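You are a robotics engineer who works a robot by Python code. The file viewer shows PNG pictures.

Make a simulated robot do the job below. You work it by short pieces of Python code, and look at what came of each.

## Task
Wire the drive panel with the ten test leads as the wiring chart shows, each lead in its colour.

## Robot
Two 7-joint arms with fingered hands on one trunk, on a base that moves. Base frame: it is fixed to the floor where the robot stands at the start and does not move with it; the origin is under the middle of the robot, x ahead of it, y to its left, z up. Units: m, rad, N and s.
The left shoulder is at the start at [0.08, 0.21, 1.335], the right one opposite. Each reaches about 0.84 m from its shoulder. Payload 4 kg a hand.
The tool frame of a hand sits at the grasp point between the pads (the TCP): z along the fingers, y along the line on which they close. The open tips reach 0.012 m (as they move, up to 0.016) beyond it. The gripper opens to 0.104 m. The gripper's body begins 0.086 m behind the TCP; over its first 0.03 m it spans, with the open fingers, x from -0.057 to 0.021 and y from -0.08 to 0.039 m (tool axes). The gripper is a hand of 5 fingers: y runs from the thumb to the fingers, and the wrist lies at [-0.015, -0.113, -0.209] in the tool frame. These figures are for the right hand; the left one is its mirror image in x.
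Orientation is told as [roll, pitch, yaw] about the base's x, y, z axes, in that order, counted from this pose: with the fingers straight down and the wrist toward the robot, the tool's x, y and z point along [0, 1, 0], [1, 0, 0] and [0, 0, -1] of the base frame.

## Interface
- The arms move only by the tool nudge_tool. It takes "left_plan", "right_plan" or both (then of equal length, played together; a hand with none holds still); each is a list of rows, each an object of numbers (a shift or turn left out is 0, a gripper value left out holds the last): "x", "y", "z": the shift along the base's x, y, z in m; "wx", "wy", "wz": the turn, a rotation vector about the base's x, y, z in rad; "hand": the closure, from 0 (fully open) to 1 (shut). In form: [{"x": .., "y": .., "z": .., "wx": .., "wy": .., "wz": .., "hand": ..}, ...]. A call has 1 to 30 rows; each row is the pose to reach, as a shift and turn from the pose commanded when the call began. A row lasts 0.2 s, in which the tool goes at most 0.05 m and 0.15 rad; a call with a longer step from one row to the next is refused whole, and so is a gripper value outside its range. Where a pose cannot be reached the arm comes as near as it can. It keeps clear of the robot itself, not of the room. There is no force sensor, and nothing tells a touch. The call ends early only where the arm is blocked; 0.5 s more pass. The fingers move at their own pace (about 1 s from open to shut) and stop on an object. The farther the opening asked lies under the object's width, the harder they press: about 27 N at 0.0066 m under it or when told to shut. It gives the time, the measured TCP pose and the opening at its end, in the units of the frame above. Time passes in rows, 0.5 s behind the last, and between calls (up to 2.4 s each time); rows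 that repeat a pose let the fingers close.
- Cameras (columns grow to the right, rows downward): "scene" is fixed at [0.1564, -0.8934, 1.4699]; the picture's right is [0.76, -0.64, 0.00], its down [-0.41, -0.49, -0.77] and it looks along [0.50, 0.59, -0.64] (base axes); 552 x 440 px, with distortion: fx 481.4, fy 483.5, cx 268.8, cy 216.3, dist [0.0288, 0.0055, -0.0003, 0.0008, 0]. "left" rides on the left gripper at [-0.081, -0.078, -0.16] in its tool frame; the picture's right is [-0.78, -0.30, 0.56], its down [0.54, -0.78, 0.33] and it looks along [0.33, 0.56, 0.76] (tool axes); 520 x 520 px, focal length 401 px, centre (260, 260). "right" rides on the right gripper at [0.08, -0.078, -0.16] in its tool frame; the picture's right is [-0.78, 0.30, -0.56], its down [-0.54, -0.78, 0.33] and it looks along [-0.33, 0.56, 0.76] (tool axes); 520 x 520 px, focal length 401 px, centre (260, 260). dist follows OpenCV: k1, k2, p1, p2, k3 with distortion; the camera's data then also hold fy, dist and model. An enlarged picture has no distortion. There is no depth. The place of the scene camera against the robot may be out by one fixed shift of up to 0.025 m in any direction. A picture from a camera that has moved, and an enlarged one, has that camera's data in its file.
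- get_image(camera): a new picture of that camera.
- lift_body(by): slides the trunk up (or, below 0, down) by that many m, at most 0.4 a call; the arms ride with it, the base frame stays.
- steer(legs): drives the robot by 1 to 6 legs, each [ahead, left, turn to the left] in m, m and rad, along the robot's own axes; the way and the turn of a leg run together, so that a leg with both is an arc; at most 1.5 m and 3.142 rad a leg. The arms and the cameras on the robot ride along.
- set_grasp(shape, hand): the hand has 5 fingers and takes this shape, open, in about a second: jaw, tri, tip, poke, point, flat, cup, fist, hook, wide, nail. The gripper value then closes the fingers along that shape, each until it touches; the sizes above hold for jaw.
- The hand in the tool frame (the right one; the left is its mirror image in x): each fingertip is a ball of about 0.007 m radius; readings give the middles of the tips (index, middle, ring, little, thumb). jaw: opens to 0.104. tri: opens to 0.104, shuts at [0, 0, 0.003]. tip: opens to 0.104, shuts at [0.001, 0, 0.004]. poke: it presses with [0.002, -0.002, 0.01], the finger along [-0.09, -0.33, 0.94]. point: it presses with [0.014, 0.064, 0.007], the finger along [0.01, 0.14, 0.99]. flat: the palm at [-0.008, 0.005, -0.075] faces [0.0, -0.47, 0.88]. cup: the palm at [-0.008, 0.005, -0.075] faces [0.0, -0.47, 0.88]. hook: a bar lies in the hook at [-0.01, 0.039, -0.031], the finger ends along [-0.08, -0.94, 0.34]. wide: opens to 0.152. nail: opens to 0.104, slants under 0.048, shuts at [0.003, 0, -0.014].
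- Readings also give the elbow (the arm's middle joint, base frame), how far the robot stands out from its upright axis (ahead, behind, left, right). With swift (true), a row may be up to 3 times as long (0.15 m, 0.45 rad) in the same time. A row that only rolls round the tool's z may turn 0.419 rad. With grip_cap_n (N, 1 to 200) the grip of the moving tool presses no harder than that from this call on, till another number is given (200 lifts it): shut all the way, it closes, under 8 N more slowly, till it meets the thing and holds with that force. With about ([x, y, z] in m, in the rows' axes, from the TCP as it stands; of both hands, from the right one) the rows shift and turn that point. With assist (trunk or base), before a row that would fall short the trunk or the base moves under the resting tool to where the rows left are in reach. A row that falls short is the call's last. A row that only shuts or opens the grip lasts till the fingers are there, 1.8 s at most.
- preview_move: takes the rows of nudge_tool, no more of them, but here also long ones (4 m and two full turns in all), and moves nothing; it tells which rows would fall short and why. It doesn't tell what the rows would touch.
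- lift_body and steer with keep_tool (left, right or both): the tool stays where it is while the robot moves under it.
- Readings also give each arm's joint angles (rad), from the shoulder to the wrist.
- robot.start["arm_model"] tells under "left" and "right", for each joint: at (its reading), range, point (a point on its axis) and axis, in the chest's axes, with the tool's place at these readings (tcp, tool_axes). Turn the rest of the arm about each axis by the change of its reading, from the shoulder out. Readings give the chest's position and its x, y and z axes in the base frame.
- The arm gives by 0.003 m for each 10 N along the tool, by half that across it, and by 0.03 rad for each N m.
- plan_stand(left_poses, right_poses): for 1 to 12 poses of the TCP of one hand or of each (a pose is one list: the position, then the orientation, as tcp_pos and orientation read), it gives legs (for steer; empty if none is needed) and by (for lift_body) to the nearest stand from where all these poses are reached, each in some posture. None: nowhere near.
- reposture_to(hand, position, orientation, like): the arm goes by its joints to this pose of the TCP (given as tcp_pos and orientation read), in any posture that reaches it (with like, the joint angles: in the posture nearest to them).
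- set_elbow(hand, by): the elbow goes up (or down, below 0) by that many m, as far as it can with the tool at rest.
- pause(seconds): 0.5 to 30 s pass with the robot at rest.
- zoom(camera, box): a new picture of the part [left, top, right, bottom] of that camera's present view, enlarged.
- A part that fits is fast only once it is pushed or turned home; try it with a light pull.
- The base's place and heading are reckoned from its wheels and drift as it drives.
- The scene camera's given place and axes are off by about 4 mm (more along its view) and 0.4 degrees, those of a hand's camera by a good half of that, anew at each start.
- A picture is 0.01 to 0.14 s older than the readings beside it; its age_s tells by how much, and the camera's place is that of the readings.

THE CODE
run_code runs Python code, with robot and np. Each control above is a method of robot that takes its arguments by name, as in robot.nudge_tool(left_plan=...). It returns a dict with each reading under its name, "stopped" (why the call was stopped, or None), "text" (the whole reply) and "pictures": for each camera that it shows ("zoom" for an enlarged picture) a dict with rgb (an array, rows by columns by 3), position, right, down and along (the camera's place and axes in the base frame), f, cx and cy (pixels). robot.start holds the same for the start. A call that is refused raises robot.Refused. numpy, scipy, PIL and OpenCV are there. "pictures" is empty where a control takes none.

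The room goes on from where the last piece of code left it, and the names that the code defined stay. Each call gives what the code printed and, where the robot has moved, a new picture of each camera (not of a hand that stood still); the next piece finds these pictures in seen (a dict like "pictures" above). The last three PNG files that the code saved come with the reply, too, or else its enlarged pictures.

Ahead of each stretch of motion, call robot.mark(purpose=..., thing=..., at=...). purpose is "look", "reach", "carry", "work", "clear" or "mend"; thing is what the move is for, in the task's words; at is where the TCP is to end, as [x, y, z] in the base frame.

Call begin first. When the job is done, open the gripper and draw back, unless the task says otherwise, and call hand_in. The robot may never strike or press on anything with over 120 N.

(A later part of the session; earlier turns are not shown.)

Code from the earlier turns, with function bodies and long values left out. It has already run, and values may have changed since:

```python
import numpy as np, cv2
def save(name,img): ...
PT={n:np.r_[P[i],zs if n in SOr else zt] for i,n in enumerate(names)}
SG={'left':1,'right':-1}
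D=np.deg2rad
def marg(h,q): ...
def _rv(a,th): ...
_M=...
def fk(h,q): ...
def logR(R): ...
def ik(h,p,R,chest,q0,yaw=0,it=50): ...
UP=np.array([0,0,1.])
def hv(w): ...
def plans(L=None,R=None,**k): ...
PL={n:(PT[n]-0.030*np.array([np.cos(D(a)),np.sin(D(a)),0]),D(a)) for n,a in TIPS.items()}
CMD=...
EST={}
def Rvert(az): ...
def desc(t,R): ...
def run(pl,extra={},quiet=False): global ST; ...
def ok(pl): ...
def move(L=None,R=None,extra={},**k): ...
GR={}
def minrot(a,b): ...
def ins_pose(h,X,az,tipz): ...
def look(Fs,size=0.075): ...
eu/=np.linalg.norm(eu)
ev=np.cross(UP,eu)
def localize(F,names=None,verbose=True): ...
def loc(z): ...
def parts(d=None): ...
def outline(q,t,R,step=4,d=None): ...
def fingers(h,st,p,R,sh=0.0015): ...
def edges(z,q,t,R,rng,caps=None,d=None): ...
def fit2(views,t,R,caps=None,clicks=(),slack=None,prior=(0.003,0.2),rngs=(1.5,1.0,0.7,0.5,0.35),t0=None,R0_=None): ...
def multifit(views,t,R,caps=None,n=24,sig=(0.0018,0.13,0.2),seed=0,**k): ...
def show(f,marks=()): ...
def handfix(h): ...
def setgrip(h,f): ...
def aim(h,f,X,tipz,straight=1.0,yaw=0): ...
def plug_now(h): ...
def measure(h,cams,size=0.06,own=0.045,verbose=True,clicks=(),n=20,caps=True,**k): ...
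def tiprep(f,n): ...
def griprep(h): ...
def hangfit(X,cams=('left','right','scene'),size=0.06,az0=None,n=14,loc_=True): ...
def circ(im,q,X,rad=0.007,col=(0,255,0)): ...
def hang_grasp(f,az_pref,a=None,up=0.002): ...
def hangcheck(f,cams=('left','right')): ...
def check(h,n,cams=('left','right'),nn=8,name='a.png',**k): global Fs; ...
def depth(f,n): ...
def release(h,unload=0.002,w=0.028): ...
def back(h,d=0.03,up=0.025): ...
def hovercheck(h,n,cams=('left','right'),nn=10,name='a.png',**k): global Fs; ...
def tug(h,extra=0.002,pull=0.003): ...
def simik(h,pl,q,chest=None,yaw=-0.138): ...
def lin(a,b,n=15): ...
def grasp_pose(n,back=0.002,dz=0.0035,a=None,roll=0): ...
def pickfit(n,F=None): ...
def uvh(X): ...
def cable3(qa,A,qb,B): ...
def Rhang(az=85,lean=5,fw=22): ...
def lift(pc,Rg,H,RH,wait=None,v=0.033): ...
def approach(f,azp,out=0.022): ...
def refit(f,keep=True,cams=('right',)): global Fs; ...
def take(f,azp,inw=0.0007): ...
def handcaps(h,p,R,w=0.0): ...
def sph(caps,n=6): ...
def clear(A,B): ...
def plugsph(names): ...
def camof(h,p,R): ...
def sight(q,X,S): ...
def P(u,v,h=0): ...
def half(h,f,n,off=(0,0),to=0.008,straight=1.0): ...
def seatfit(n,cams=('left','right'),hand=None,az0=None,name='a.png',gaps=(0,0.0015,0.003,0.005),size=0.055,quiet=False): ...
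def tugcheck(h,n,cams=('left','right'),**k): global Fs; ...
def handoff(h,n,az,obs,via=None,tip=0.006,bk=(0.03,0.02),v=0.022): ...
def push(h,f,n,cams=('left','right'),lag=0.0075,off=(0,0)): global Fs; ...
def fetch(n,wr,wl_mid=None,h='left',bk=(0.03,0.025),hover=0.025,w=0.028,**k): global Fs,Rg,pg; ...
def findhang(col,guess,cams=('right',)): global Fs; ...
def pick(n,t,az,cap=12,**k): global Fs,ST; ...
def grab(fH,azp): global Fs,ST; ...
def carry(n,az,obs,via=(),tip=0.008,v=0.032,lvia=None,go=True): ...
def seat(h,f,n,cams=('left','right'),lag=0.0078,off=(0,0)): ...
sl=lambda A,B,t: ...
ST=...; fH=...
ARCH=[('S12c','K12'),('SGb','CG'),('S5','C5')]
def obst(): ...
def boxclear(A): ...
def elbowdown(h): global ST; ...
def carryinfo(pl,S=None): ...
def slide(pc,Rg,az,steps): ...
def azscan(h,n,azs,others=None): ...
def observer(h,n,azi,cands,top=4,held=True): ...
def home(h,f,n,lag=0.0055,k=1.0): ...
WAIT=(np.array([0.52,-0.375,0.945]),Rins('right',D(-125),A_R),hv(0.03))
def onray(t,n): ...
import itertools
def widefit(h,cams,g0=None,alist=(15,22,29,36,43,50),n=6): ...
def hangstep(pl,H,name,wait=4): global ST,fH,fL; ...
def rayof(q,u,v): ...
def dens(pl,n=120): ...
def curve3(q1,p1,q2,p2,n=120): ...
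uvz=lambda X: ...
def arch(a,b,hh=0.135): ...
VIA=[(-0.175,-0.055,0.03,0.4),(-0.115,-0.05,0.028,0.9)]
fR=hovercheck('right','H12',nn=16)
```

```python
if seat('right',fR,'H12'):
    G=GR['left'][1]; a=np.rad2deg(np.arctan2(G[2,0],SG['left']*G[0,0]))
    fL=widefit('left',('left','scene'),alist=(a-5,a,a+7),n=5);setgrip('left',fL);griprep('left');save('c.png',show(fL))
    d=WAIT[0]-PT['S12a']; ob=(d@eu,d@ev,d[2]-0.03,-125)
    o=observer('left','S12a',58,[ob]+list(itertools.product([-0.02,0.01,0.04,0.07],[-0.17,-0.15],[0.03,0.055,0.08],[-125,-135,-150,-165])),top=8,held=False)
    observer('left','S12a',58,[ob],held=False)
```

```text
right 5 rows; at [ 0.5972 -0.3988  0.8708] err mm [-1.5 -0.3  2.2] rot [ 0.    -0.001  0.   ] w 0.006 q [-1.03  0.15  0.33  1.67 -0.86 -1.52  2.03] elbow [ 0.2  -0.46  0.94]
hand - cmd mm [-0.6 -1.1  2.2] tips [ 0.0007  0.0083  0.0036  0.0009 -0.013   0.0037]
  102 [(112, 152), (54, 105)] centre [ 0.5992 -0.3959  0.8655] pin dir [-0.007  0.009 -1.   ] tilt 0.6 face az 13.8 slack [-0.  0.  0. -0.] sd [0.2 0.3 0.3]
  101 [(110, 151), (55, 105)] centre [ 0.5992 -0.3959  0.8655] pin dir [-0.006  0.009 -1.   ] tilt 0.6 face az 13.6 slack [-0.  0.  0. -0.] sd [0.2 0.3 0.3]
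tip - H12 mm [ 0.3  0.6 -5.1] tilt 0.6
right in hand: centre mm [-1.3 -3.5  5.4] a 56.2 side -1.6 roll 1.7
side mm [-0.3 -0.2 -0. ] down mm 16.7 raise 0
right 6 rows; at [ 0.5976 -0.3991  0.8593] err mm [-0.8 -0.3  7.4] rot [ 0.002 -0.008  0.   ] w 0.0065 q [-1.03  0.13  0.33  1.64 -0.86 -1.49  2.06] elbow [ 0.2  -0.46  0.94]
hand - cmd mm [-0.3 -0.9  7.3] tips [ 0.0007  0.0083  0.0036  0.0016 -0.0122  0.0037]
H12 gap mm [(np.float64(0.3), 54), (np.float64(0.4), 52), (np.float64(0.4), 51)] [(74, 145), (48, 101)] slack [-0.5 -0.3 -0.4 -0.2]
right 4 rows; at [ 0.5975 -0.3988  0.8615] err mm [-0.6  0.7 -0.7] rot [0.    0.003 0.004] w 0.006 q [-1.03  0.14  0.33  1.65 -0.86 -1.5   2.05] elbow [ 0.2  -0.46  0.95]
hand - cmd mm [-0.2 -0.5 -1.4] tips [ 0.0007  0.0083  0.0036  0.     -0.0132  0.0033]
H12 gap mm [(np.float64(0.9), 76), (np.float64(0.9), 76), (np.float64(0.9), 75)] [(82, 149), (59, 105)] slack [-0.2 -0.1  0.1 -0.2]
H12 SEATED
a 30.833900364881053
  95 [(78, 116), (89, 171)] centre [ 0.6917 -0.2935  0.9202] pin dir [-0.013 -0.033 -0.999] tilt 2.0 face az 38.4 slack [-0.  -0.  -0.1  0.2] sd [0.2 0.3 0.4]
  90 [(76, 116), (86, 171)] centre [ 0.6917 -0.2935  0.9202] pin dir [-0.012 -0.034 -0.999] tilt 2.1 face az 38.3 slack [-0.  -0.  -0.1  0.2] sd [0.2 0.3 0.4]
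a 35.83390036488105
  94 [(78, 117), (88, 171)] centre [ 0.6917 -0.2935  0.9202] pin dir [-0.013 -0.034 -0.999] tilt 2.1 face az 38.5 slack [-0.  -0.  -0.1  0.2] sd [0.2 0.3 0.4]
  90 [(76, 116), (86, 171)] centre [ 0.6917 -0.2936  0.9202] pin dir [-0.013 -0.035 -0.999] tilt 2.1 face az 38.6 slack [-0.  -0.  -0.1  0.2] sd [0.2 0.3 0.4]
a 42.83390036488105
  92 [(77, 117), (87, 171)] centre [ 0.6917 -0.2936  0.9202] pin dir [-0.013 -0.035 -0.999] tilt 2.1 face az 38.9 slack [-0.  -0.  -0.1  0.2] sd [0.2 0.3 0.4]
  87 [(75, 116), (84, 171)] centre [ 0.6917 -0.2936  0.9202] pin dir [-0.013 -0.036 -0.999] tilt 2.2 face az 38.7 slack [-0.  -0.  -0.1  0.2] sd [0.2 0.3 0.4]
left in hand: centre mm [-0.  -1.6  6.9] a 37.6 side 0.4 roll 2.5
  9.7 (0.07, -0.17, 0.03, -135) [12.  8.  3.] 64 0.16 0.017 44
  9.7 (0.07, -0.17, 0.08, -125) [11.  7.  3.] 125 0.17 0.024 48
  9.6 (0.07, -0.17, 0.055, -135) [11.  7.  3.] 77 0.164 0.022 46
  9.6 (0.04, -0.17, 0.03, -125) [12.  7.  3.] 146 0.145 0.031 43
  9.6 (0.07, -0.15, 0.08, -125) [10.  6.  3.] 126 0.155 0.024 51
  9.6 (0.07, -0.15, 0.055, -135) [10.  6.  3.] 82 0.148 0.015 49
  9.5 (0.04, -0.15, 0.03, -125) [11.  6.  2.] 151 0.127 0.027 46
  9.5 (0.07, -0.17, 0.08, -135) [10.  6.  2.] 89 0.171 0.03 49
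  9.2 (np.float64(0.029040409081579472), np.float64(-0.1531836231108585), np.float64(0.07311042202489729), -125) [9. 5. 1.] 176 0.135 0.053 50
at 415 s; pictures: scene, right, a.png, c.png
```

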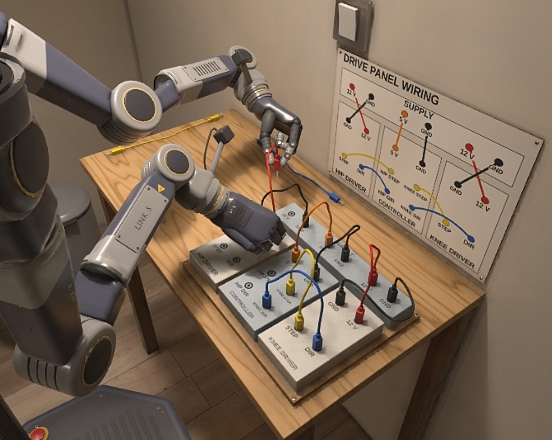

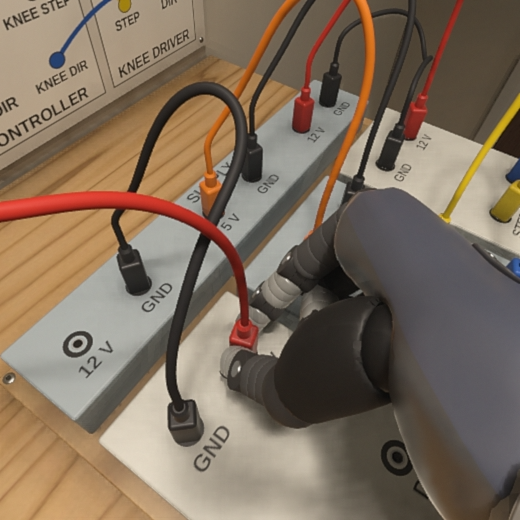

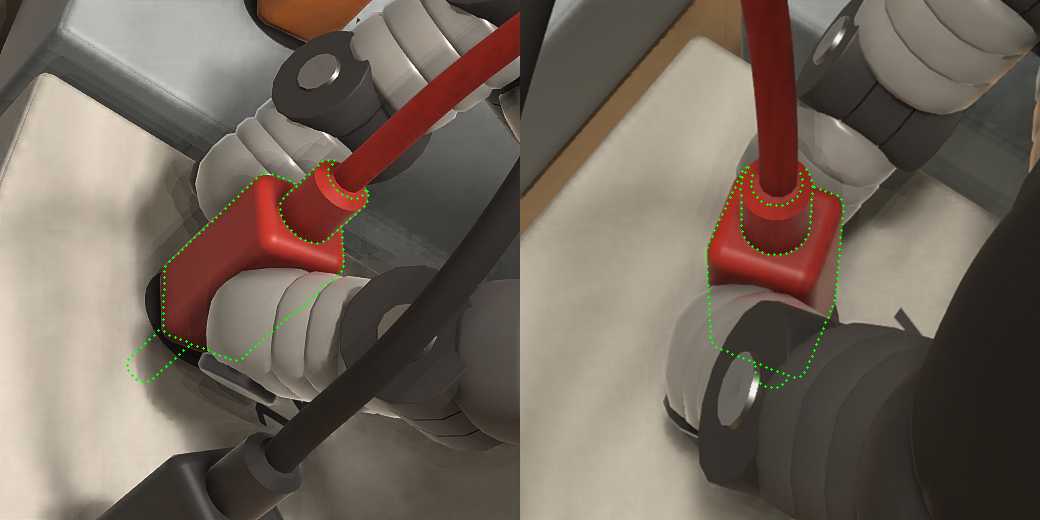

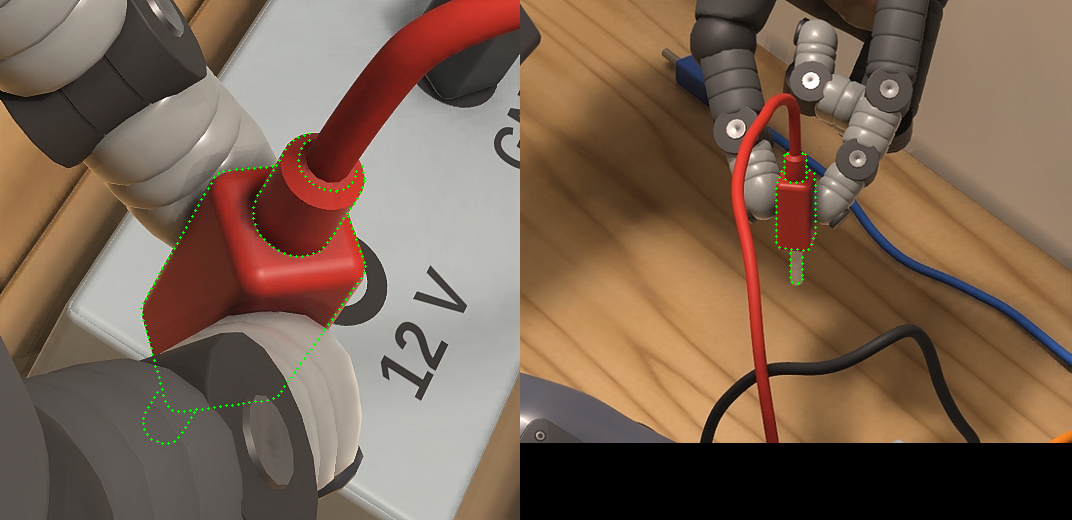

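```python
handoff('left','S12a',58,ob,bk=(0.04,0.022))
fL=hovercheck('left','S12a',nn=16)
```

```text
boots 0.000..0.000; hands 0.123; leads L 0.030 R 0.030; box L 0.006 R 0.030; wall 0.092
left 11 rows; at [ 0.6792 -0.3543  0.8817] err mm [-0.1  0.1  0.9] rot [-0.001  0.001  0.   ] w 0.0068 q [-0.57  0.71  1.05  1.05  0.46 -1.49 -0.49] elbow [ 0.38 -0.21  1.01]
right 11 rows; at [ 0.5193 -0.3749  0.9459] err mm [-0.7  0.1  0.9] rot [ 0.001 -0.001 -0.002] w 0.0267 q [-1.11 -0.26  0.48  2.26 -0.27 -1.27  1.35] elbow [ 0.13 -0.56  0.96]
sockets seen {'left': 0, 'right': 1} tips [-0.0011  0.0097  0.0038  0.0004 -0.0123  0.003 ]
  102 [(51, 110), (117, 153)] centre [ 0.6745 -0.3592  0.8762] pin dir [-0.05  -0.036 -0.998] tilt 3.5 face az 56.1 slack [ 0.  -0.2 -0.1  0.2] sd [0.3 0.2 0.3]
  102 [(51, 110), (117, 153)] centre [ 0.6745 -0.3592  0.8762] pin dir [-0.049 -0.036 -0.998] tilt 3.5 face az 56.1 slack [ 0.  -0.2 -0.1  0.2] sd [0.3 0.2 0.3]
tip - S12a mm [-1.9 -2.   5.6] tilt 3.5
left in hand: centre mm [ 0.2 -1.5  8.1] a 40.8 side -0.9 roll 1.9
at 421 s; pictures: scene, right, left, a.png
```

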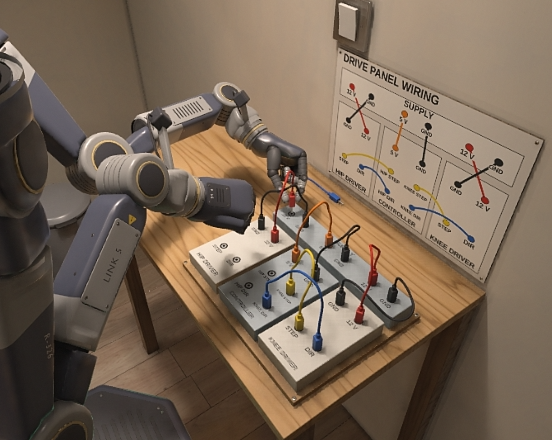

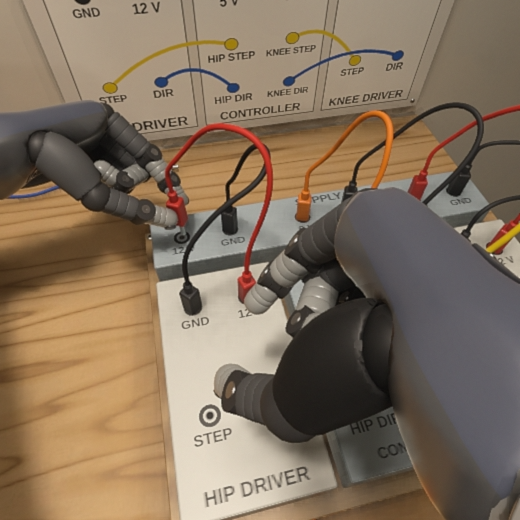

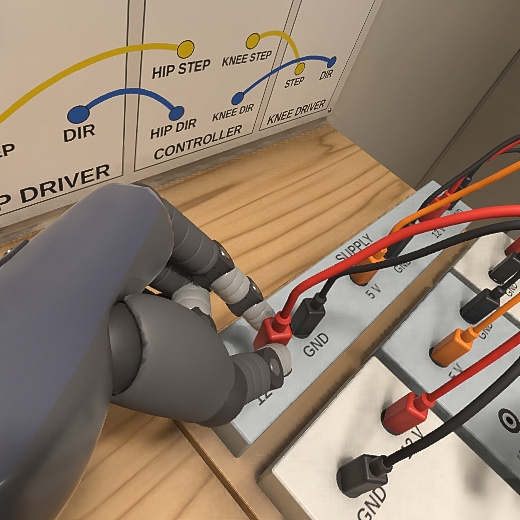

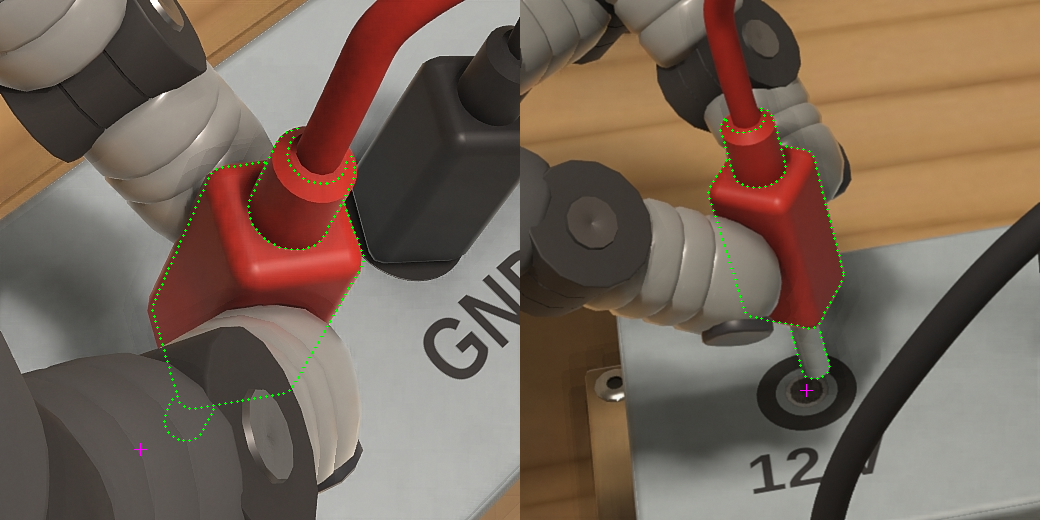

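```python
if seat('left',fL,'S12a'): ARCH.append(('S12a','H12'))
```

```text
left 5 rows; at [ 0.6787 -0.3532  0.8695] err mm [-0.8  0.5  1.6] rot [-0.002  0.001  0.   ] w 0.0068 q [-0.58  0.69  1.04  1.06  0.46 -1.44 -0.53] elbow [ 0.37 -0.2   1.  ]
hand - cmd mm [-0.6 -0.4  1.8] tips [-0.0011  0.0097  0.0038 -0.001  -0.0125  0.0034]
  90 [(68, 114), (86, 143)] centre [ 0.6747 -0.3582  0.8654] pin dir [ 0.014  0.016 -1.   ] tilt 1.2 face az 56.5 slack [-0.  -0.1  0.   0.1] sd [0.3 0.2 0.3]
  86 [(60, 110), (89, 143)] centre [ 0.6747 -0.3583  0.8653] pin dir [ 0.01   0.009 -1.   ] tilt 0.8 face az 57.3 slack [-0.  -0.1 -0.   0.1] sd [0.3 0.2 0.3]
tip - S12a mm [ 0.1  0.4 -5.2] tilt 1.2
left in hand: centre mm [-0.5 -1.5  7.1] a 39.6 side -0.7 roll 1.5
side mm [ 0.2  0.  -0. ] down mm 17.0 raise 4
left 6 rows; at [ 0.6797 -0.3525  0.8579] err mm [0.2 1.4 6.8] rot [-0.01  -0.     0.003] w 0.0052 q [-0.6   0.66  1.02  1.08  0.44 -1.39 -0.55] elbow [ 0.37 -0.2   1.  ]
hand - cmd mm [-0.1  0.9  6.3] tips [-0.0028  0.0098  0.0046 -0.0021 -0.0104  0.0028]
S12a gap mm [(np.float64(1.2), 36), (np.float64(1.2), 31), (np.float64(2.1), 22)] [(60, 108), (44, 143)] slack [-0.2 -0.3  0.6  0.1]
left 4 rows; at [ 0.6792 -0.3536  0.8599] err mm [-0.3 -0.4 -0.5] rot [-0.001  0.003  0.002] w 0.0053 q [-0.61  0.66  1.02  1.1   0.43 -1.4  -0.53] elbow [ 0.36 -0.2   1.  ]
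hand - cmd mm [-0.5 -0.4 -0.3] tips [-0.0011  0.0106  0.0051  0.0001 -0.011   0.0028]
S12a gap mm [(np.float64(0.3), 83), (np.float64(0.3), 82), (np.float64(0.3), 80)] [(64, 107), (84, 144)] slack [-0.5 -0.2 -0.1  0.1]
S12a SEATED
at 425 s; pictures: scene, left, a.png
```

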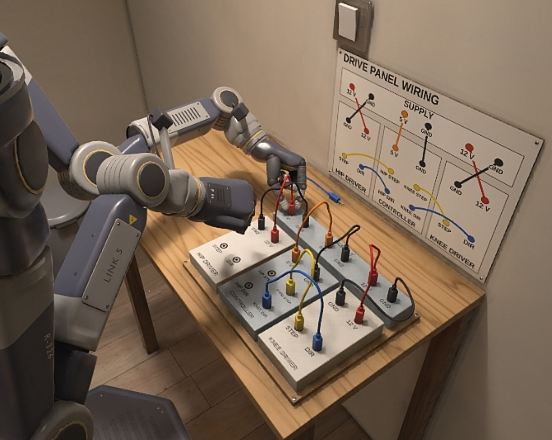

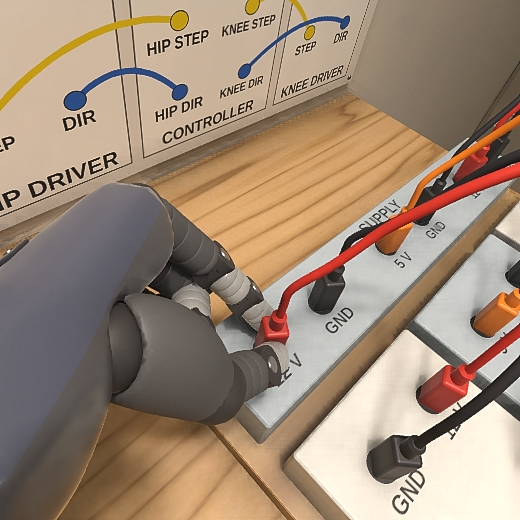

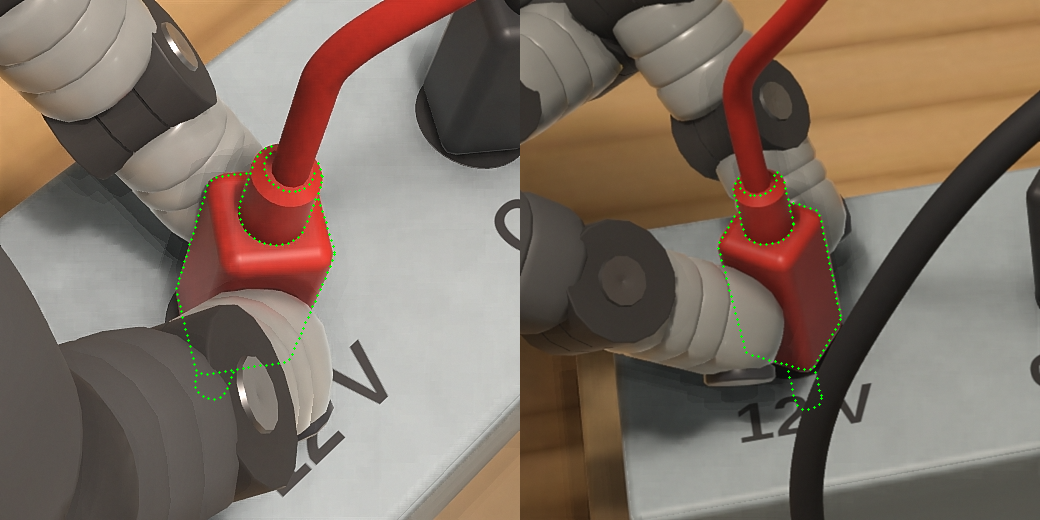

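```python
GRs=dict(GR); GR['left']=None
PL['yel1_F']=(np.array([0.816,0.1175,0.805]),D(-4))
ch=np.array(ST['chest position']); print(ch)
q0=np.array([0.52,0.79,0.66,0.58,0.57,-1.46,-2.93])
for dzc in (0,-0.05,-0.1):
  for az_ in (-8,0,8):
    for a,ro in ((50,0),(50,6),(50,-6),(46,0),(54,0)):
        PL['yel1_F']=(PL['yel1_F'][0],D(az_)); pg,Rg=grasp_pose('yel1_F',dz=0.003,a=D(a),roll=D(ro))
        q,e,pt=ik('left',pg,Rg,ch+[0,0,dzc],q0,yaw=-0.138); print(dzc,az_,a,ro,'err %.4f'%e,np.round(q,2),round(marg('left',q),2))
GR.update(GRs); print(_M['left'][5])
```

```text
[ 0.1422 -0.2672  1.2444]
0 -8 50 0 err 0.0610 [ 0.76  1.11 -0.46  0.05  1.57 -1.31 -2.98] 0.02
0 -8 50 6 err 0.0151 [ 0.82  1.   -0.59  0.2   1.56 -1.23 -2.98] 0.02
0 -8 50 -6 err 0.0511 [ 0.79  1.08 -0.38  0.05  1.54 -1.39 -2.98] 0.02
0 -8 46 0 err 0.0789 [ 0.74  1.14 -0.5   0.05  1.56 -1.31 -2.98] 0.02
0 -8 54 0 err 0.0739 [ 0.78  1.08 -0.41  0.05  1.57 -1.31 -2.98] 0.02
0 0 50 0 err 0.0001 [ 0.86  0.91 -0.51  0.33  1.54 -1.18 -2.88] 0.12
0 0 50 6 err 0.0001 [ 0.91  0.86 -0.66  0.49  1.53 -1.1  -2.8 ] 0.2
0 0 50 -6 err 0.0080 [ 0.8   1.02 -0.37  0.06  1.56 -1.26 -2.98] 0.02
0 0 46 0 err 0.0001 [ 0.84  0.95 -0.55  0.29  1.53 -1.19 -2.81] 0.19
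0 0 54 0 err 0.0001 [ 0.87  0.87 -0.46  0.35  1.55 -1.18 -2.97] 0.04
0 8 50 0 err 0.0000 [ 0.92  0.78 -0.57  0.57  1.51 -1.04 -2.69] 0.31
0 8 50 6 err 0.0000 [ 0.98  0.77 -0.74  0.68  1.49 -0.95 -2.62] 0.39
0 8 50 -6 err 0.0001 [ 0.88  0.81 -0.42  0.44  1.52 -1.13 -2.77] 0.24
0 8 46 0 err 0.0000 [ 0.91  0.83 -0.61  0.54  1.5  -1.06 -2.61] 0.39
0 8 54 0 err 0.0000 [ 0.93  0.74 -0.52  0.59  1.52 -1.03 -2.79] 0.22
-0.05 -8 50 0 err 0.0001 [ 0.88  1.02 -0.59  0.32  1.58 -1.34 -2.87] 0.13
-0.05 -8 50 6 err 0.0000 [ 0.93  0.96 -0.71  0.5   1.56 -1.27 -2.8 ] 0.2
-0.05 -8 50 -6 err 0.0195 [ 0.8   1.13 -0.47  0.05  1.6  -1.42 -2.98] 0.02
-0.05 -8 46 0 err 0.0001 [ 0.85  1.06 -0.63  0.27  1.58 -1.35 -2.81] 0.19
-0.05 -8 54 0 err 0.0001 [ 0.89  0.98 -0.54  0.34  1.58 -1.34 -2.94] 0.06
-0.05 0 50 0 err 0.0000 [ 0.96  0.88 -0.63  0.59  1.54 -1.21 -2.67] 0.33
-0.05 0 50 6 err 0.0000 [ 1.    0.87 -0.76  0.7   1.51 -1.13 -2.62] 0.39
-0.05 0 50 -6 err 0.0000 [ 0.91  0.92 -0.51  0.45  1.56 -1.28 -2.73] 0.27
-0.05 0 46 0 err 0.0000 [ 0.94  0.93 -0.68  0.55  1.54 -1.22 -2.6 ] 0.4
-0.05 0 54 0 err 0.0000 [ 0.96  0.84 -0.58  0.61  1.54 -1.2  -2.75] 0.25
-0.05 8 50 0 err 0.0000 [ 1.01  0.79 -0.67  0.78  1.48 -1.07 -2.5 ] 0.5
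-0.05 8 50 6 err 0.0000 [ 1.06  0.8  -0.81  0.86  1.44 -1.   -2.43] 0.57
-0.05 8 50 -6 err 0.0000 [ 0.97  0.79 -0.54  0.68  1.51 -1.14 -2.56] 0.45
-0.05 8 46 0 err 0.0000 [ 1.    0.84 -0.71  0.74  1.47 -1.09 -2.42] 0.58
-0.05 8 54 0 err 0.0000 [ 1.01  0.74 -0.63  0.8   1.49 -1.06 -2.59] 0.42
-0.1 -8 50 0 err 0.0000 [ 0.96  1.02 -0.69  0.54  1.62 -1.37 -2.69] 0.32
-0.1 -8 50 6 err 0.0000 [ 1.    0.99 -0.78  0.67  1.58 -1.3  -2.64] 0.36
-0.1 -8 50 -6 err 0.0001 [ 0.91  1.06 -0.6   0.38  1.64 -1.44 -2.74] 0.26
-0.1 -8 46 0 err 0.0000 [ 0.94  1.06 -0.74  0.5   1.63 -1.38 -2.63] 0.37
-0.1 -8 54 0 err 0.0000 [ 0.97  0.97 -0.64  0.57  1.61 -1.36 -2.75] 0.25
-0.1 0 50 0 err 0.0000 [ 1.02  0.91 -0.7   0.75  1.55 -1.24 -2.51] 0.49
-0.1 0 50 6 err 0.0000 [ 1.06  0.91 -0.81  0.85  1.5  -1.17 -2.46] 0.54
-0.1 0 50 -6 err 0.0000 [ 0.99  0.92 -0.61  0.65  1.58 -1.3  -2.55] 0.45
-0.1 0 46 0 err 0.0000 [ 1.01  0.96 -0.75  0.72  1.56 -1.25 -2.44] 0.56
-0.1 0 54 0 err 0.0000 [ 1.03  0.86 -0.65  0.78  1.54 -1.23 -2.58] 0.42
-0.1 8 50 0 err 0.0000 [ 1.06  0.82 -0.71  0.92  1.44 -1.12 -2.34] 0.66
-0.1 8 50 6 err 0.0000 [ 1.09  0.84 -0.82  0.98  1.38 -1.07 -2.28] 0.72
-0.1 8 50 -6 err 0.0000 [ 1.03  0.82 -0.6   0.84  1.49 -1.17 -2.39] 0.61
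-0.1 8 46 0 err 0.0000 [ 1.05  0.87 -0.75  0.88  1.45 -1.14 -2.27] 0.73
-0.1 8 54 0 err 0.0000 [ 1.07  0.77 -0.67  0.94  1.45 -1.1  -2.42] 0.58
[[-1.8675  1.8675]
 [-1.1519  2.1642]
 [-2.5656  2.5656]
 [ 0.0349  2.5656]
 [-2.8623  2.8623]
 [-2.0071  2.0071]
 [-3.002   3.002 ]]
at 425 s; pictures: none, as the robot has not moved
```

```python
GR['left']=None
PL['yel1_F']=(np.array([0.817,0.117,0.805]),D(1))
KY=dict(dz=0.0033,a=D(50),roll=D(3))
pg,Rg=grasp_pose('yel1_F',**KY); R0l=CMD['left'][1]
wl=[(np.array([0.715,-0.26,0.925]),sl(R0l,Rg,0.12),None),(np.array([0.745,-0.08,0.94]),sl(R0l,Rg,0.55),None),(np.array([0.795,0.085,0.88]),sl(R0l,Rg,0.93),None)]
pl=plans(L=[back('left')]+wl+[(pg+[0,0,0.025],Rg,hv(0.026),0.025)],v=0.042,w=0.13); carryinfo(pl); print(len(pl['left']))
pl['left']+=[(pg+[0.003,0.002,0],Rg,hv(0.026))]; print(ok(pl))
qs,pt=simik('left',pl['left'],ST['left_joint angles']); print(np.round(qs[::4],2),np.round(qs[-1],2),min(marg('left',q) for q in qs))
GR.update(GRs)
```

```text
boots 0.000..0.000; hands 0.139; leads L 0.026 R 0.053; box L 0.036 R 0.093; wall 0.072
22
True
[[-0.6   0.67  1.01  1.08  0.43 -1.4  -0.53]
 [-0.44  0.75  0.94  1.16  0.36 -1.59 -0.61]
 [-0.2   0.77  0.8   1.26  0.34 -1.74 -1.05]
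 [ 0.02  0.75  0.71  1.3   0.39 -1.76 -1.57]
 [ 0.32  0.77  0.66  1.05  0.48 -1.62 -2.27]
 [ 0.55  0.85  0.63  0.61  0.54 -1.4  -2.83]] [ 0.61  0.89  0.63  0.41  0.54 -1.3  -2.95] 0.055098791924339086
at 425 s; pictures: scene
```

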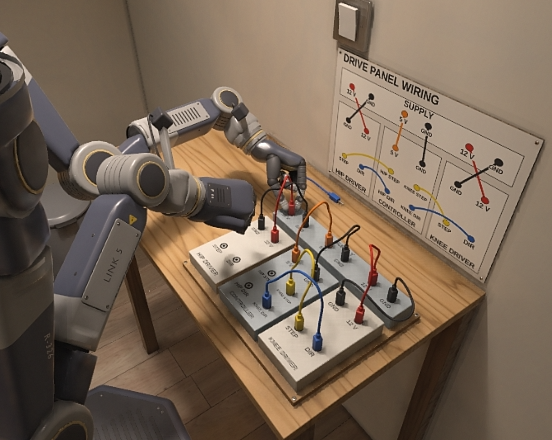

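```python
t,az=fetch('yel1_F',None,wl,w=0.026,**KY)
```

```text
boots 0.000..0.000; hands 0.139; leads L 0.026 R 0.053; box L 0.035 R 0.093; wall 0.072
left 22 rows; at [0.8123 0.1163 0.8351] err mm [ 0.2  1.  -0.1] rot [ 0.001 -0.002 -0.003] w 0.0266 q [ 0.56  0.85  0.62  0.58  0.56 -1.39 -2.87] elbow [0.45 0.01 1.04]
yel1_F seen at [0.8207 0.1155 0.805 ] az -3.6 vs map mm [ 3.7 -1.5  0. ] az 1.0
at 432 s; pictures: scene, left, a.png
```

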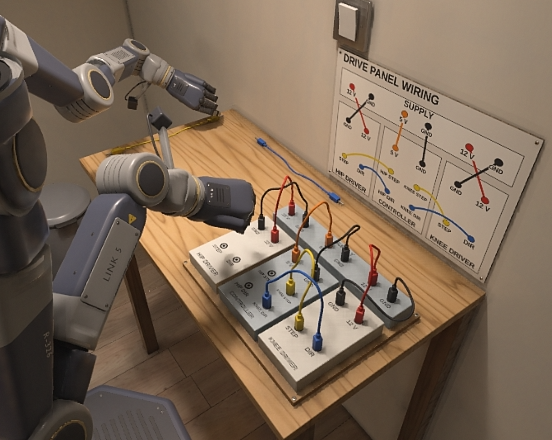

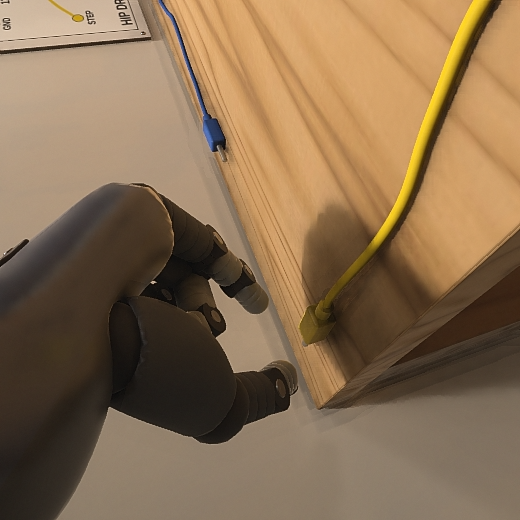

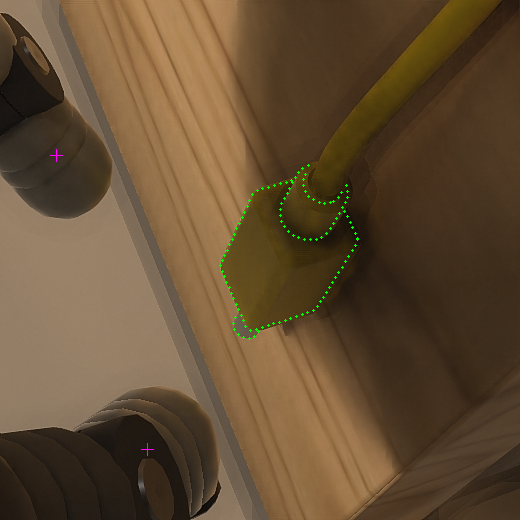

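```python
t=onray(t,'yel1_F')
old=PL['yel1_F']; PL['yel1_F']=(t,D(0.5)); pg,Rg=grasp_pose('yel1_F',back=0.003,**KY); PL['yel1_F']=old
if ok(plans(L=[(pg+CMD['left'][0]-EST['left'][0],Rg,None)],v=0.009,ease=False)):
    pc,Rg=pick('yel1_F',t,D(0.5),back=0.003,**KY)
```

```text
on ray [0.8179 0.1166 0.8061]
left 4 rows; at [0.8118 0.1156 0.8117] err mm [-0.3  1.   0.5] rot [ 0.001 -0.     0.006] w 0.0095 q [ 0.59  0.86  0.62  0.48  0.56 -1.33 -2.93] elbow [0.45 0.01 1.04]
[-0.0018  0.01    0.0032  0.0004 -0.0122  0.0017]
  39 [(65, 103)] centre [0.8169 0.1169 0.807 ] pin dir [ 1.    -0.008  0.006] tilt 90.4 face az -103.5 slack [-0. -0.] sd [0.8 0.6 0.4]
  39 [(65, 103)] centre [0.8169 0.1169 0.807 ] pin dir [ 1.    -0.008  0.006] tilt 90.3 face az -103.0 slack [-0. -0.] sd [0.8 0.6 0.4]
left in hand: centre mm [-0.1 -1.5  7.4] a 49.6 side 1.3 roll 1.5
at 434 s; pictures: scene, left, c.png
```

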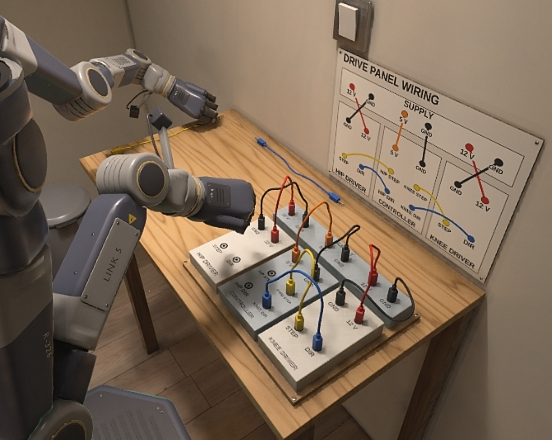

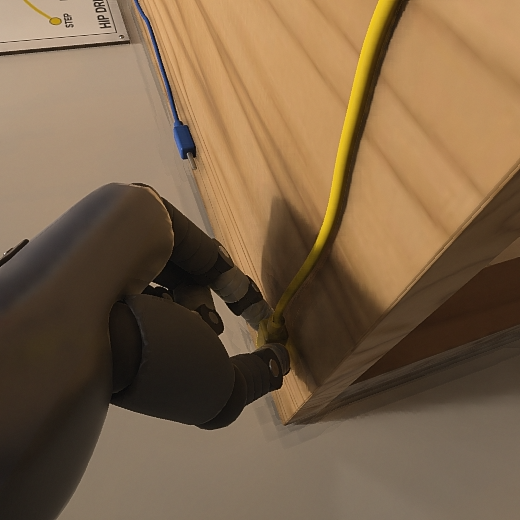

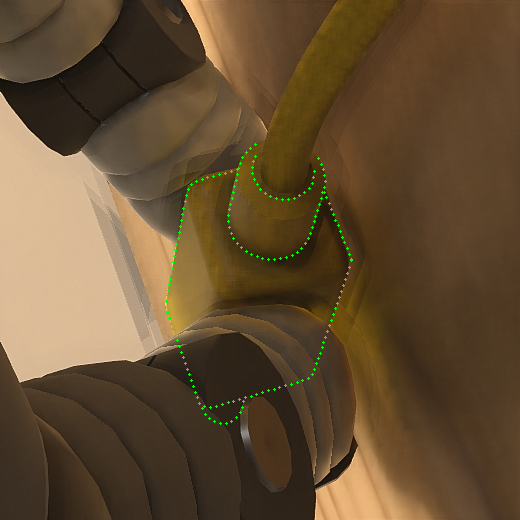

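```python
H=np.array([0.60,-0.19,1.11]); RH=Rhang(85,10,20)
wl=[(pc+[-0.004,-0.003,0.03],Rg,1.0,0.015),(np.array([0.75,0.06,0.95]),sl(Rg,RH,0.3),1.0),(np.array([0.66,-0.02,1.08]),sl(Rg,RH,0.68),1.0,0.028),(H,RH,1.0,0.021)]
pl=plans(L=wl,v=0.035,w=0.13); carryinfo(pl); print(len(pl['left']))
if ok(pl): hangstep(pl,H,'yellow lead',5)
```

```text
boots 0.000..0.000; hands 0.120; leads L 0.213 R 0.053; box L 0.277 R 0.093; wall 0.057
25
left 25 rows; at [ 0.6013 -0.1894  1.1102] err mm [1.3 0.6 0.2] rot [-0.001 -0.002 -0.006] w 0.008 q [-0.79  0.6   0.67  2.37 -0.29 -1.79 -0.15] elbow [ 0.33 -0.2   0.99]
[(np.float64(5.4), [0.566, -0.248, 0.878], 30), (np.float64(5.3), [0.556, -0.258, 0.899], 30)]
  57 [(99, 161)] centre [ 0.561  -0.2535  0.8899] pin dir [-0.006  0.006 -1.   ] tilt 0.5 face az 23.9 slack [ 0. -0.] sd [0.7 0.7 1.6]
  57 [(99, 161)] centre [ 0.5611 -0.2535  0.8899] pin dir [-0.006  0.006 -1.   ] tilt 0.5 face az 23.9 slack [ 0. -0.] sd [0.7 0.7 1.6]
hanging: centre [ 0.561  -0.2535  0.8899] pin dir [-0.006  0.006 -1.   ] tilt 0.5 face az 23.9 [(99, 161)]
a 35.63073481454897
  67 [(78, 118), (44, 99)] centre [ 0.6011 -0.1901  1.1022] pin dir [ 0.335  0.69  -0.642] tilt 50.1 face az 103.6 slack [-0.  -0.   0.1  0.3] sd [0.5 0.3 0.4]
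  66 [(77, 118), (43, 99)] centre [ 0.6011 -0.1901  1.1022] pin dir [ 0.333  0.691 -0.642] tilt 50.1 face az 103.5 slack [-0.  -0.   0.1  0.3] sd [0.5 0.3 0.4]
a 42.63073481454897
  53 [(65, 117), (43, 98)] centre [ 0.6011 -0.1901  1.1022] pin dir [ 0.327  0.689 -0.647] tilt 49.7 face az 103.9 slack [-0.  -0.   0.1  0.3] sd [0.5 0.3 0.5]
  -4 [(23, 113), (29, 110)] centre [ 0.6013 -0.1899  1.1027] pin dir [ 0.308  0.644 -0.7  ] tilt 45.6 face az 109.3 slack [ 0.   0.1  0.3 -0.4] sd [0.6 0.4 0.5]
a 49.63073481454897
  -9 [(21, 100), (25, 117)] centre [ 0.5974 -0.1906  1.101 ] pin dir [ 0.292  0.567 -0.77 ] tilt 39.6 face az 99.6 slack [0. 0. 0. 0.] sd [0.6 0.4 0.6]
  -10 [(19, 101), (27, 120)] centre [ 0.5973 -0.1908  1.1007] pin dir [ 0.284  0.553 -0.783] tilt 38.5 face az 96.3 slack [-0.   0.  -0.   0.1] sd [0.6 0.4 0.6]
left in hand: centre mm [ 0.6 -1.7  7.4] a 35.8 side 1.8 roll 0.3
at 445 s; pictures: scene, left, b.png, a.png
```

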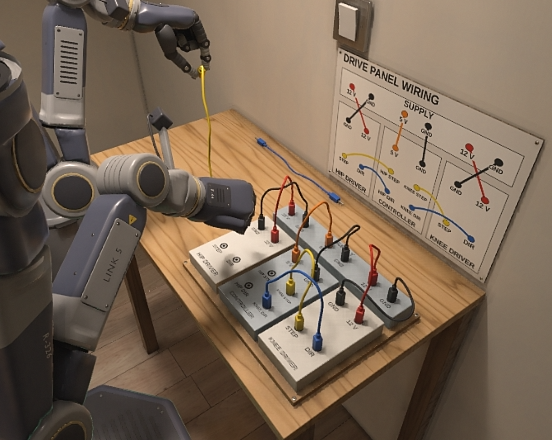

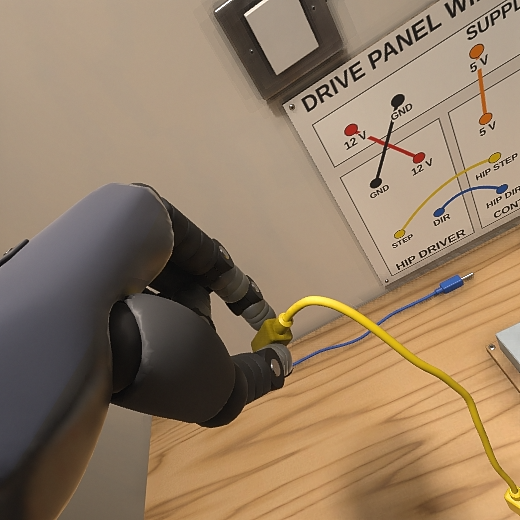

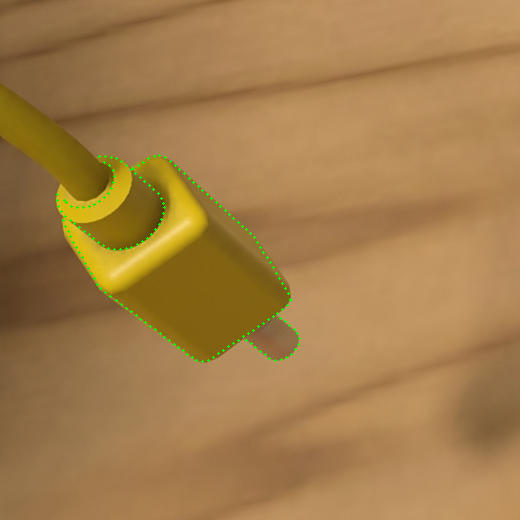

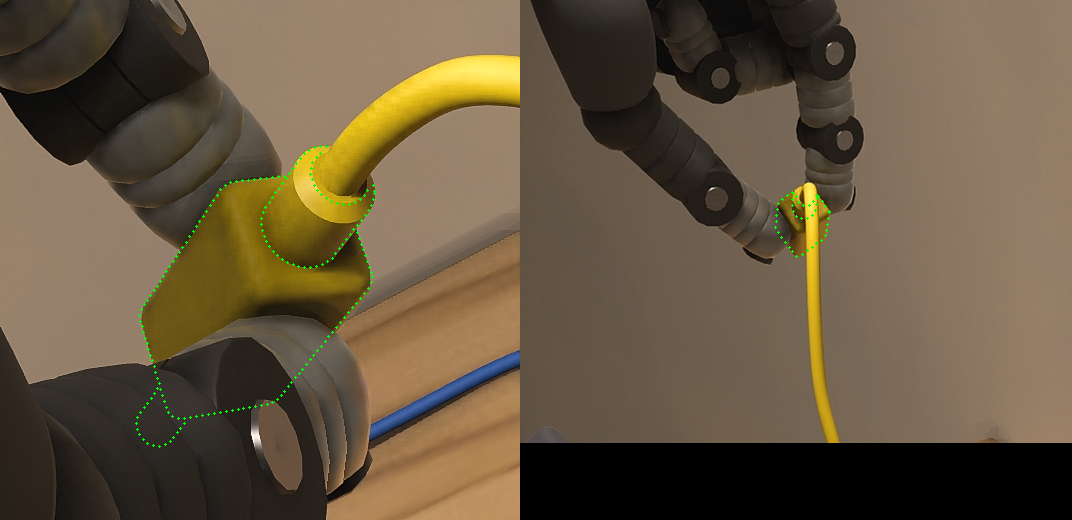

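```python
def armpts(h,q):
    x,Rx,ax,pt=fk(h,np.array(q)); return (_rv(UP,-0.138)@pt.T).T+np.array(ST['chest position'])
def armsph(h,q,r=0.05):
    p=armpts(h,q); return sph([(p[2],p[3],r),(p[3],p[4],r),(p[4],p[5],r*0.85),(p[5],p[6],0.04)])
LA=armsph('left',ST['left_joint angles']); print(np.round(armpts('left',ST['left_joint angles']),3))
for daz in (0,10,20):
    f=dict(fH); f['R']=_rv(UP,D(daz))@fH['R']
    pgr,Rgr,azr=hang_grasp(f,D(-150)); L=np.array([np.cos(azr),np.sin(azr),0])
    pl=plans(R=[(pgr+0.022*L+[0,0,0.003],Rgr,hv(0.03)),(pgr,Rgr,None)],v=0.025)
    qs,pt=simik('right',pl['right'],ST['right_joint angles'])
    print(np.rad2deg(azr),ok(pl),'arm-arm',np.round([clear(np.r_[armsph('right',q),sph(handcaps('right',*x[:2]))],LA) for q,x in zip(qs,pl['right'])],3)); carryinfo(pl)
```

```text
[[ 0.248 -0.07   1.316]
 [ 0.248 -0.07   1.246]
 [ 0.278 -0.111  1.171]
 [ 0.331 -0.202  0.989]
 [ 0.35  -0.173  1.081]
 [ 0.427 -0.128  1.264]
 [ 0.484 -0.142  1.227]]
PREVIEW ['right hand would fall short: row 5, 6, 7 (row 5: the arm would meet the other arm; short by 0.023 m and 0.14 rad; the last pose is in reach with the trunk moved by 0.15 m; with assist the robot looks for a place from which the rows are in reach)']
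-156.07418693322077 False arm-arm [ 0.12   0.09   0.037 -0.008 -0.042 -0.043 -0.038]
boots 0.000..0.000; hands 0.037; leads L 0.214 R 0.065; box L 0.281 R 0.057; wall 0.238
PREVIEW ['right hand would fall short: row 5, 6, 7 (row 5: the arm would meet the other arm; short by 0.007 m and 0.035 rad; the last pose is in reach with the trunk moved by -0.1 m; with assist the robot looks for a place from which the rows are in reach)']
-146.07418693322077 False arm-arm [ 0.122  0.096  0.057  0.018 -0.016 -0.024 -0.023]
boots 0.000..0.000; hands 0.047; leads L 0.214 R 0.058; box L 0.281 R 0.055; wall 0.238
-136.07418693322077 True arm-arm [0.124 0.101 0.075 0.043 0.015 0.003 0.001]
boots 0.000..0.000; hands 0.057; leads L 0.214 R 0.050; box L 0.281 R 0.054; wall 0.238
at 445 s; pictures: scene
```

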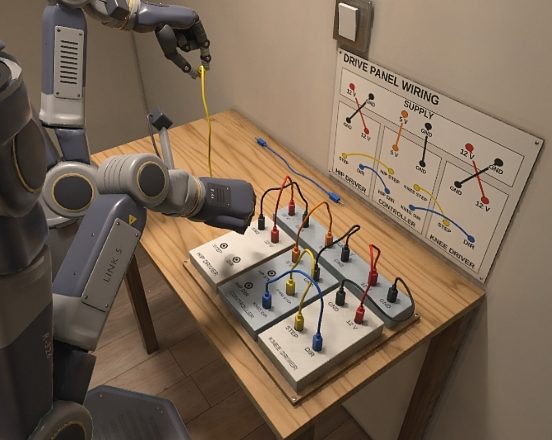

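```python
def selfmotion(h,q,steps=40,ds=0.04):
    out=[]
    for sg in (1,-1):
        qq=np.array(q,float); x0,R0,_,_=fk(h,qq); n0=None; seq=[]
        for i in range(steps):
            x,Rx,ax,pt=fk(h,qq); J=np.r_[np.cross(ax,x-pt).T,0.3*ax.T]; n=np.linalg.svd(J)[2][-1]
            n=n*(np.sign(n@n0) if n0 is not None else sg*np.sign(n[2])); n0=n; qq=qq+ds*n
            for k in range(2):
                x,Rx,ax,pt=fk(h,qq); J=np.r_[np.cross(ax,x-pt).T,0.3*ax.T]; qq=qq+np.linalg.pinv(J)@np.r_[x0-x,0.3*logR(R0@Rx.T)]
            seq.append(qq.copy())
        out.append(seq)
    return out[1][::-1]+[np.array(q,float)]+out[0]
SM=selfmotion('left',ST['left_joint angles'],steps=50)
RA={}
for daz in (0,8,14):
    f=dict(fH); f['R']=_rv(UP,D(daz))@fH['R']; pgr,Rgr,azr=hang_grasp(f,D(-150)); L=np.array([np.cos(azr),np.sin(azr),0])
    pl=plans(R=[(pgr+0.022*L+[0,0,0.003],Rgr,hv(0.03))],v=0.025); qs,pt=simik('right',pl['right'],ST['right_joint angles'])
    RA[daz]=np.r_[armsph('right',qs[-1]),sph(handcaps('right',*pl['right'][-1][:2]))]
for q in SM[:56:4]: print(np.round(q,2),np.round(armpts('left',q)[3],3),[round(clear(RA[d],armsph('left',q)),3) for d in RA])
```

```text
[ 0.43  0.59 -0.66  2.37  0.15 -1.83  0.52] [ 0.393 -0.014  0.988] [np.float64(0.076), np.float64(0.092), np.float64(0.096)]
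[ 0.34  0.56 -0.56  2.37  0.11 -1.84  0.46] [ 0.388 -0.031  0.983] [np.float64(0.064), np.float64(0.089), np.float64(0.095)]
[ 0.25  0.53 -0.46  2.37  0.07 -1.85  0.4 ] [ 0.383 -0.047  0.978] [np.float64(0.053), np.float64(0.08), np.float64(0.09)]
[ 0.15  0.51 -0.35  2.37  0.04 -1.85  0.35] [ 0.378 -0.062  0.975] [np.float64(0.043), np.float64(0.069), np.float64(0.085)]
[ 0.05  0.5  -0.24  2.37  0.   -1.85  0.29] [ 0.374 -0.077  0.973] [np.float64(0.033), np.float64(0.059), np.float64(0.079)]
[-0.05  0.49 -0.13  2.37 -0.03 -1.85  0.24] [ 0.369 -0.091  0.971] [np.float64(0.023), np.float64(0.05), np.float64(0.07)]
[-0.15  0.48 -0.02  2.37 -0.06 -1.85  0.19] [ 0.365 -0.105  0.971] [np.float64(0.014), np.float64(0.04), np.float64(0.06)]
[-0.26  0.49  0.08  2.37 -0.1  -1.84  0.15] [ 0.36  -0.119  0.971] [np.float64(0.005), np.float64(0.031), np.float64(0.051)]
[-0.36  0.49  0.19  2.37 -0.13 -1.84  0.1 ] [ 0.356 -0.133  0.972] [np.float64(-0.004), np.float64(0.021), np.float64(0.041)]
[-0.46  0.5   0.3   2.37 -0.16 -1.83  0.05] [ 0.351 -0.147  0.974] [np.float64(-0.014), np.float64(0.011), np.float64(0.031)]
[-0.56  0.52  0.41  2.37 -0.2  -1.82 -0.01] [ 0.346 -0.162  0.977] [np.float64(-0.024), np.float64(0.001), np.float64(0.02)]
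[-0.65  0.55  0.51  2.37 -0.23 -1.81 -0.06] [ 0.34  -0.177  0.98 ] [np.float64(-0.034), np.float64(-0.01), np.float64(0.009)]
[-0.75  0.58  0.62  2.37 -0.27 -1.8  -0.12] [ 0.335 -0.194  0.986] [np.float64(-0.043), np.float64(-0.022), np.float64(-0.003)]
[-0.84  0.62  0.72  2.37 -0.31 -1.78 -0.18] [ 0.328 -0.211  0.993] [np.float64(-0.05), np.float64(-0.033), np.float64(-0.016)]
at 445 s; pictures: none, as the robot has not moved
```

```python
robot.mark(purpose='reach',thing='hanging plug of the yellow lead (left elbow out of the way)',at=list(H))
elbowdown('left')
fH=findhang('yellow',fH['t'])
LA=armsph('left',ST['left_joint angles'])
for daz in (0,6,10):
    f=dict(fH); f['R']=_rv(UP,D(daz))@fH['R']
    pgr,Rgr,azr=hang_grasp(f,D(-150)); L=np.array([np.cos(azr),np.sin(azr),0])
    pl=plans(R=[(pgr+0.022*L+[0,0,0.003],Rgr,hv(0.03)),(pgr,Rgr,None)],v=0.025)
    qs,pt=simik('right',pl['right'],ST['right_joint angles'])
    print(np.rad2deg(azr),ok(pl),'arm-arm',np.round([clear(np.r_[armsph('right',q),sph(handcaps('right',*x[:2]))],LA) for q,x in zip(qs,pl['right'])],3))
```

```text
elbow [0.3509, -0.1484, 0.9744] [-0.475, 0.517, 0.319, 2.368, -0.173, -1.838, 0.033]
[(np.float64(5.3), [0.565, -0.25, 0.88], 30), (np.float64(5.3), [0.566, -0.251, 0.88], 15)]
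  60 [(101, 160)] centre [ 0.5614 -0.2546  0.8902] pin dir [-0.003  0.002 -1.   ] tilt 0.2 face az 24.6 slack [ 0. -0.] sd [0.7 0.6 1.6]
  59 [(101, 160)] centre [ 0.5615 -0.2546  0.89  ] pin dir [-0.004  0.002 -1.   ] tilt 0.2 face az 24.4 slack [ 0. -0.] sd [0.8 0.7 1.6]
hanging: centre [ 0.5614 -0.2546  0.8902] pin dir [-0.003  0.002 -1.   ] tilt 0.2 face az 24.6 [(101, 160)]
PREVIEW ['right hand would fall short: row 6, 7 (row 6: the arm would meet the other arm; short by 0.006 m and 0.017 rad; the last pose is in reach with the trunk moved by -0.1 m; with assist the robot looks for a place from which the rows are in reach)']
-155.41408937701084 False arm-arm [ 0.145  0.115  0.081  0.034 -0.006 -0.018 -0.017]
-149.41408937701087 True arm-arm [ 0.146  0.119  0.088  0.05   0.013 -0.001 -0.002]
-145.41408937701087 True arm-arm [0.147 0.121 0.092 0.061 0.025 0.011 0.009]
at 446 s; pictures: scene, b.png
```

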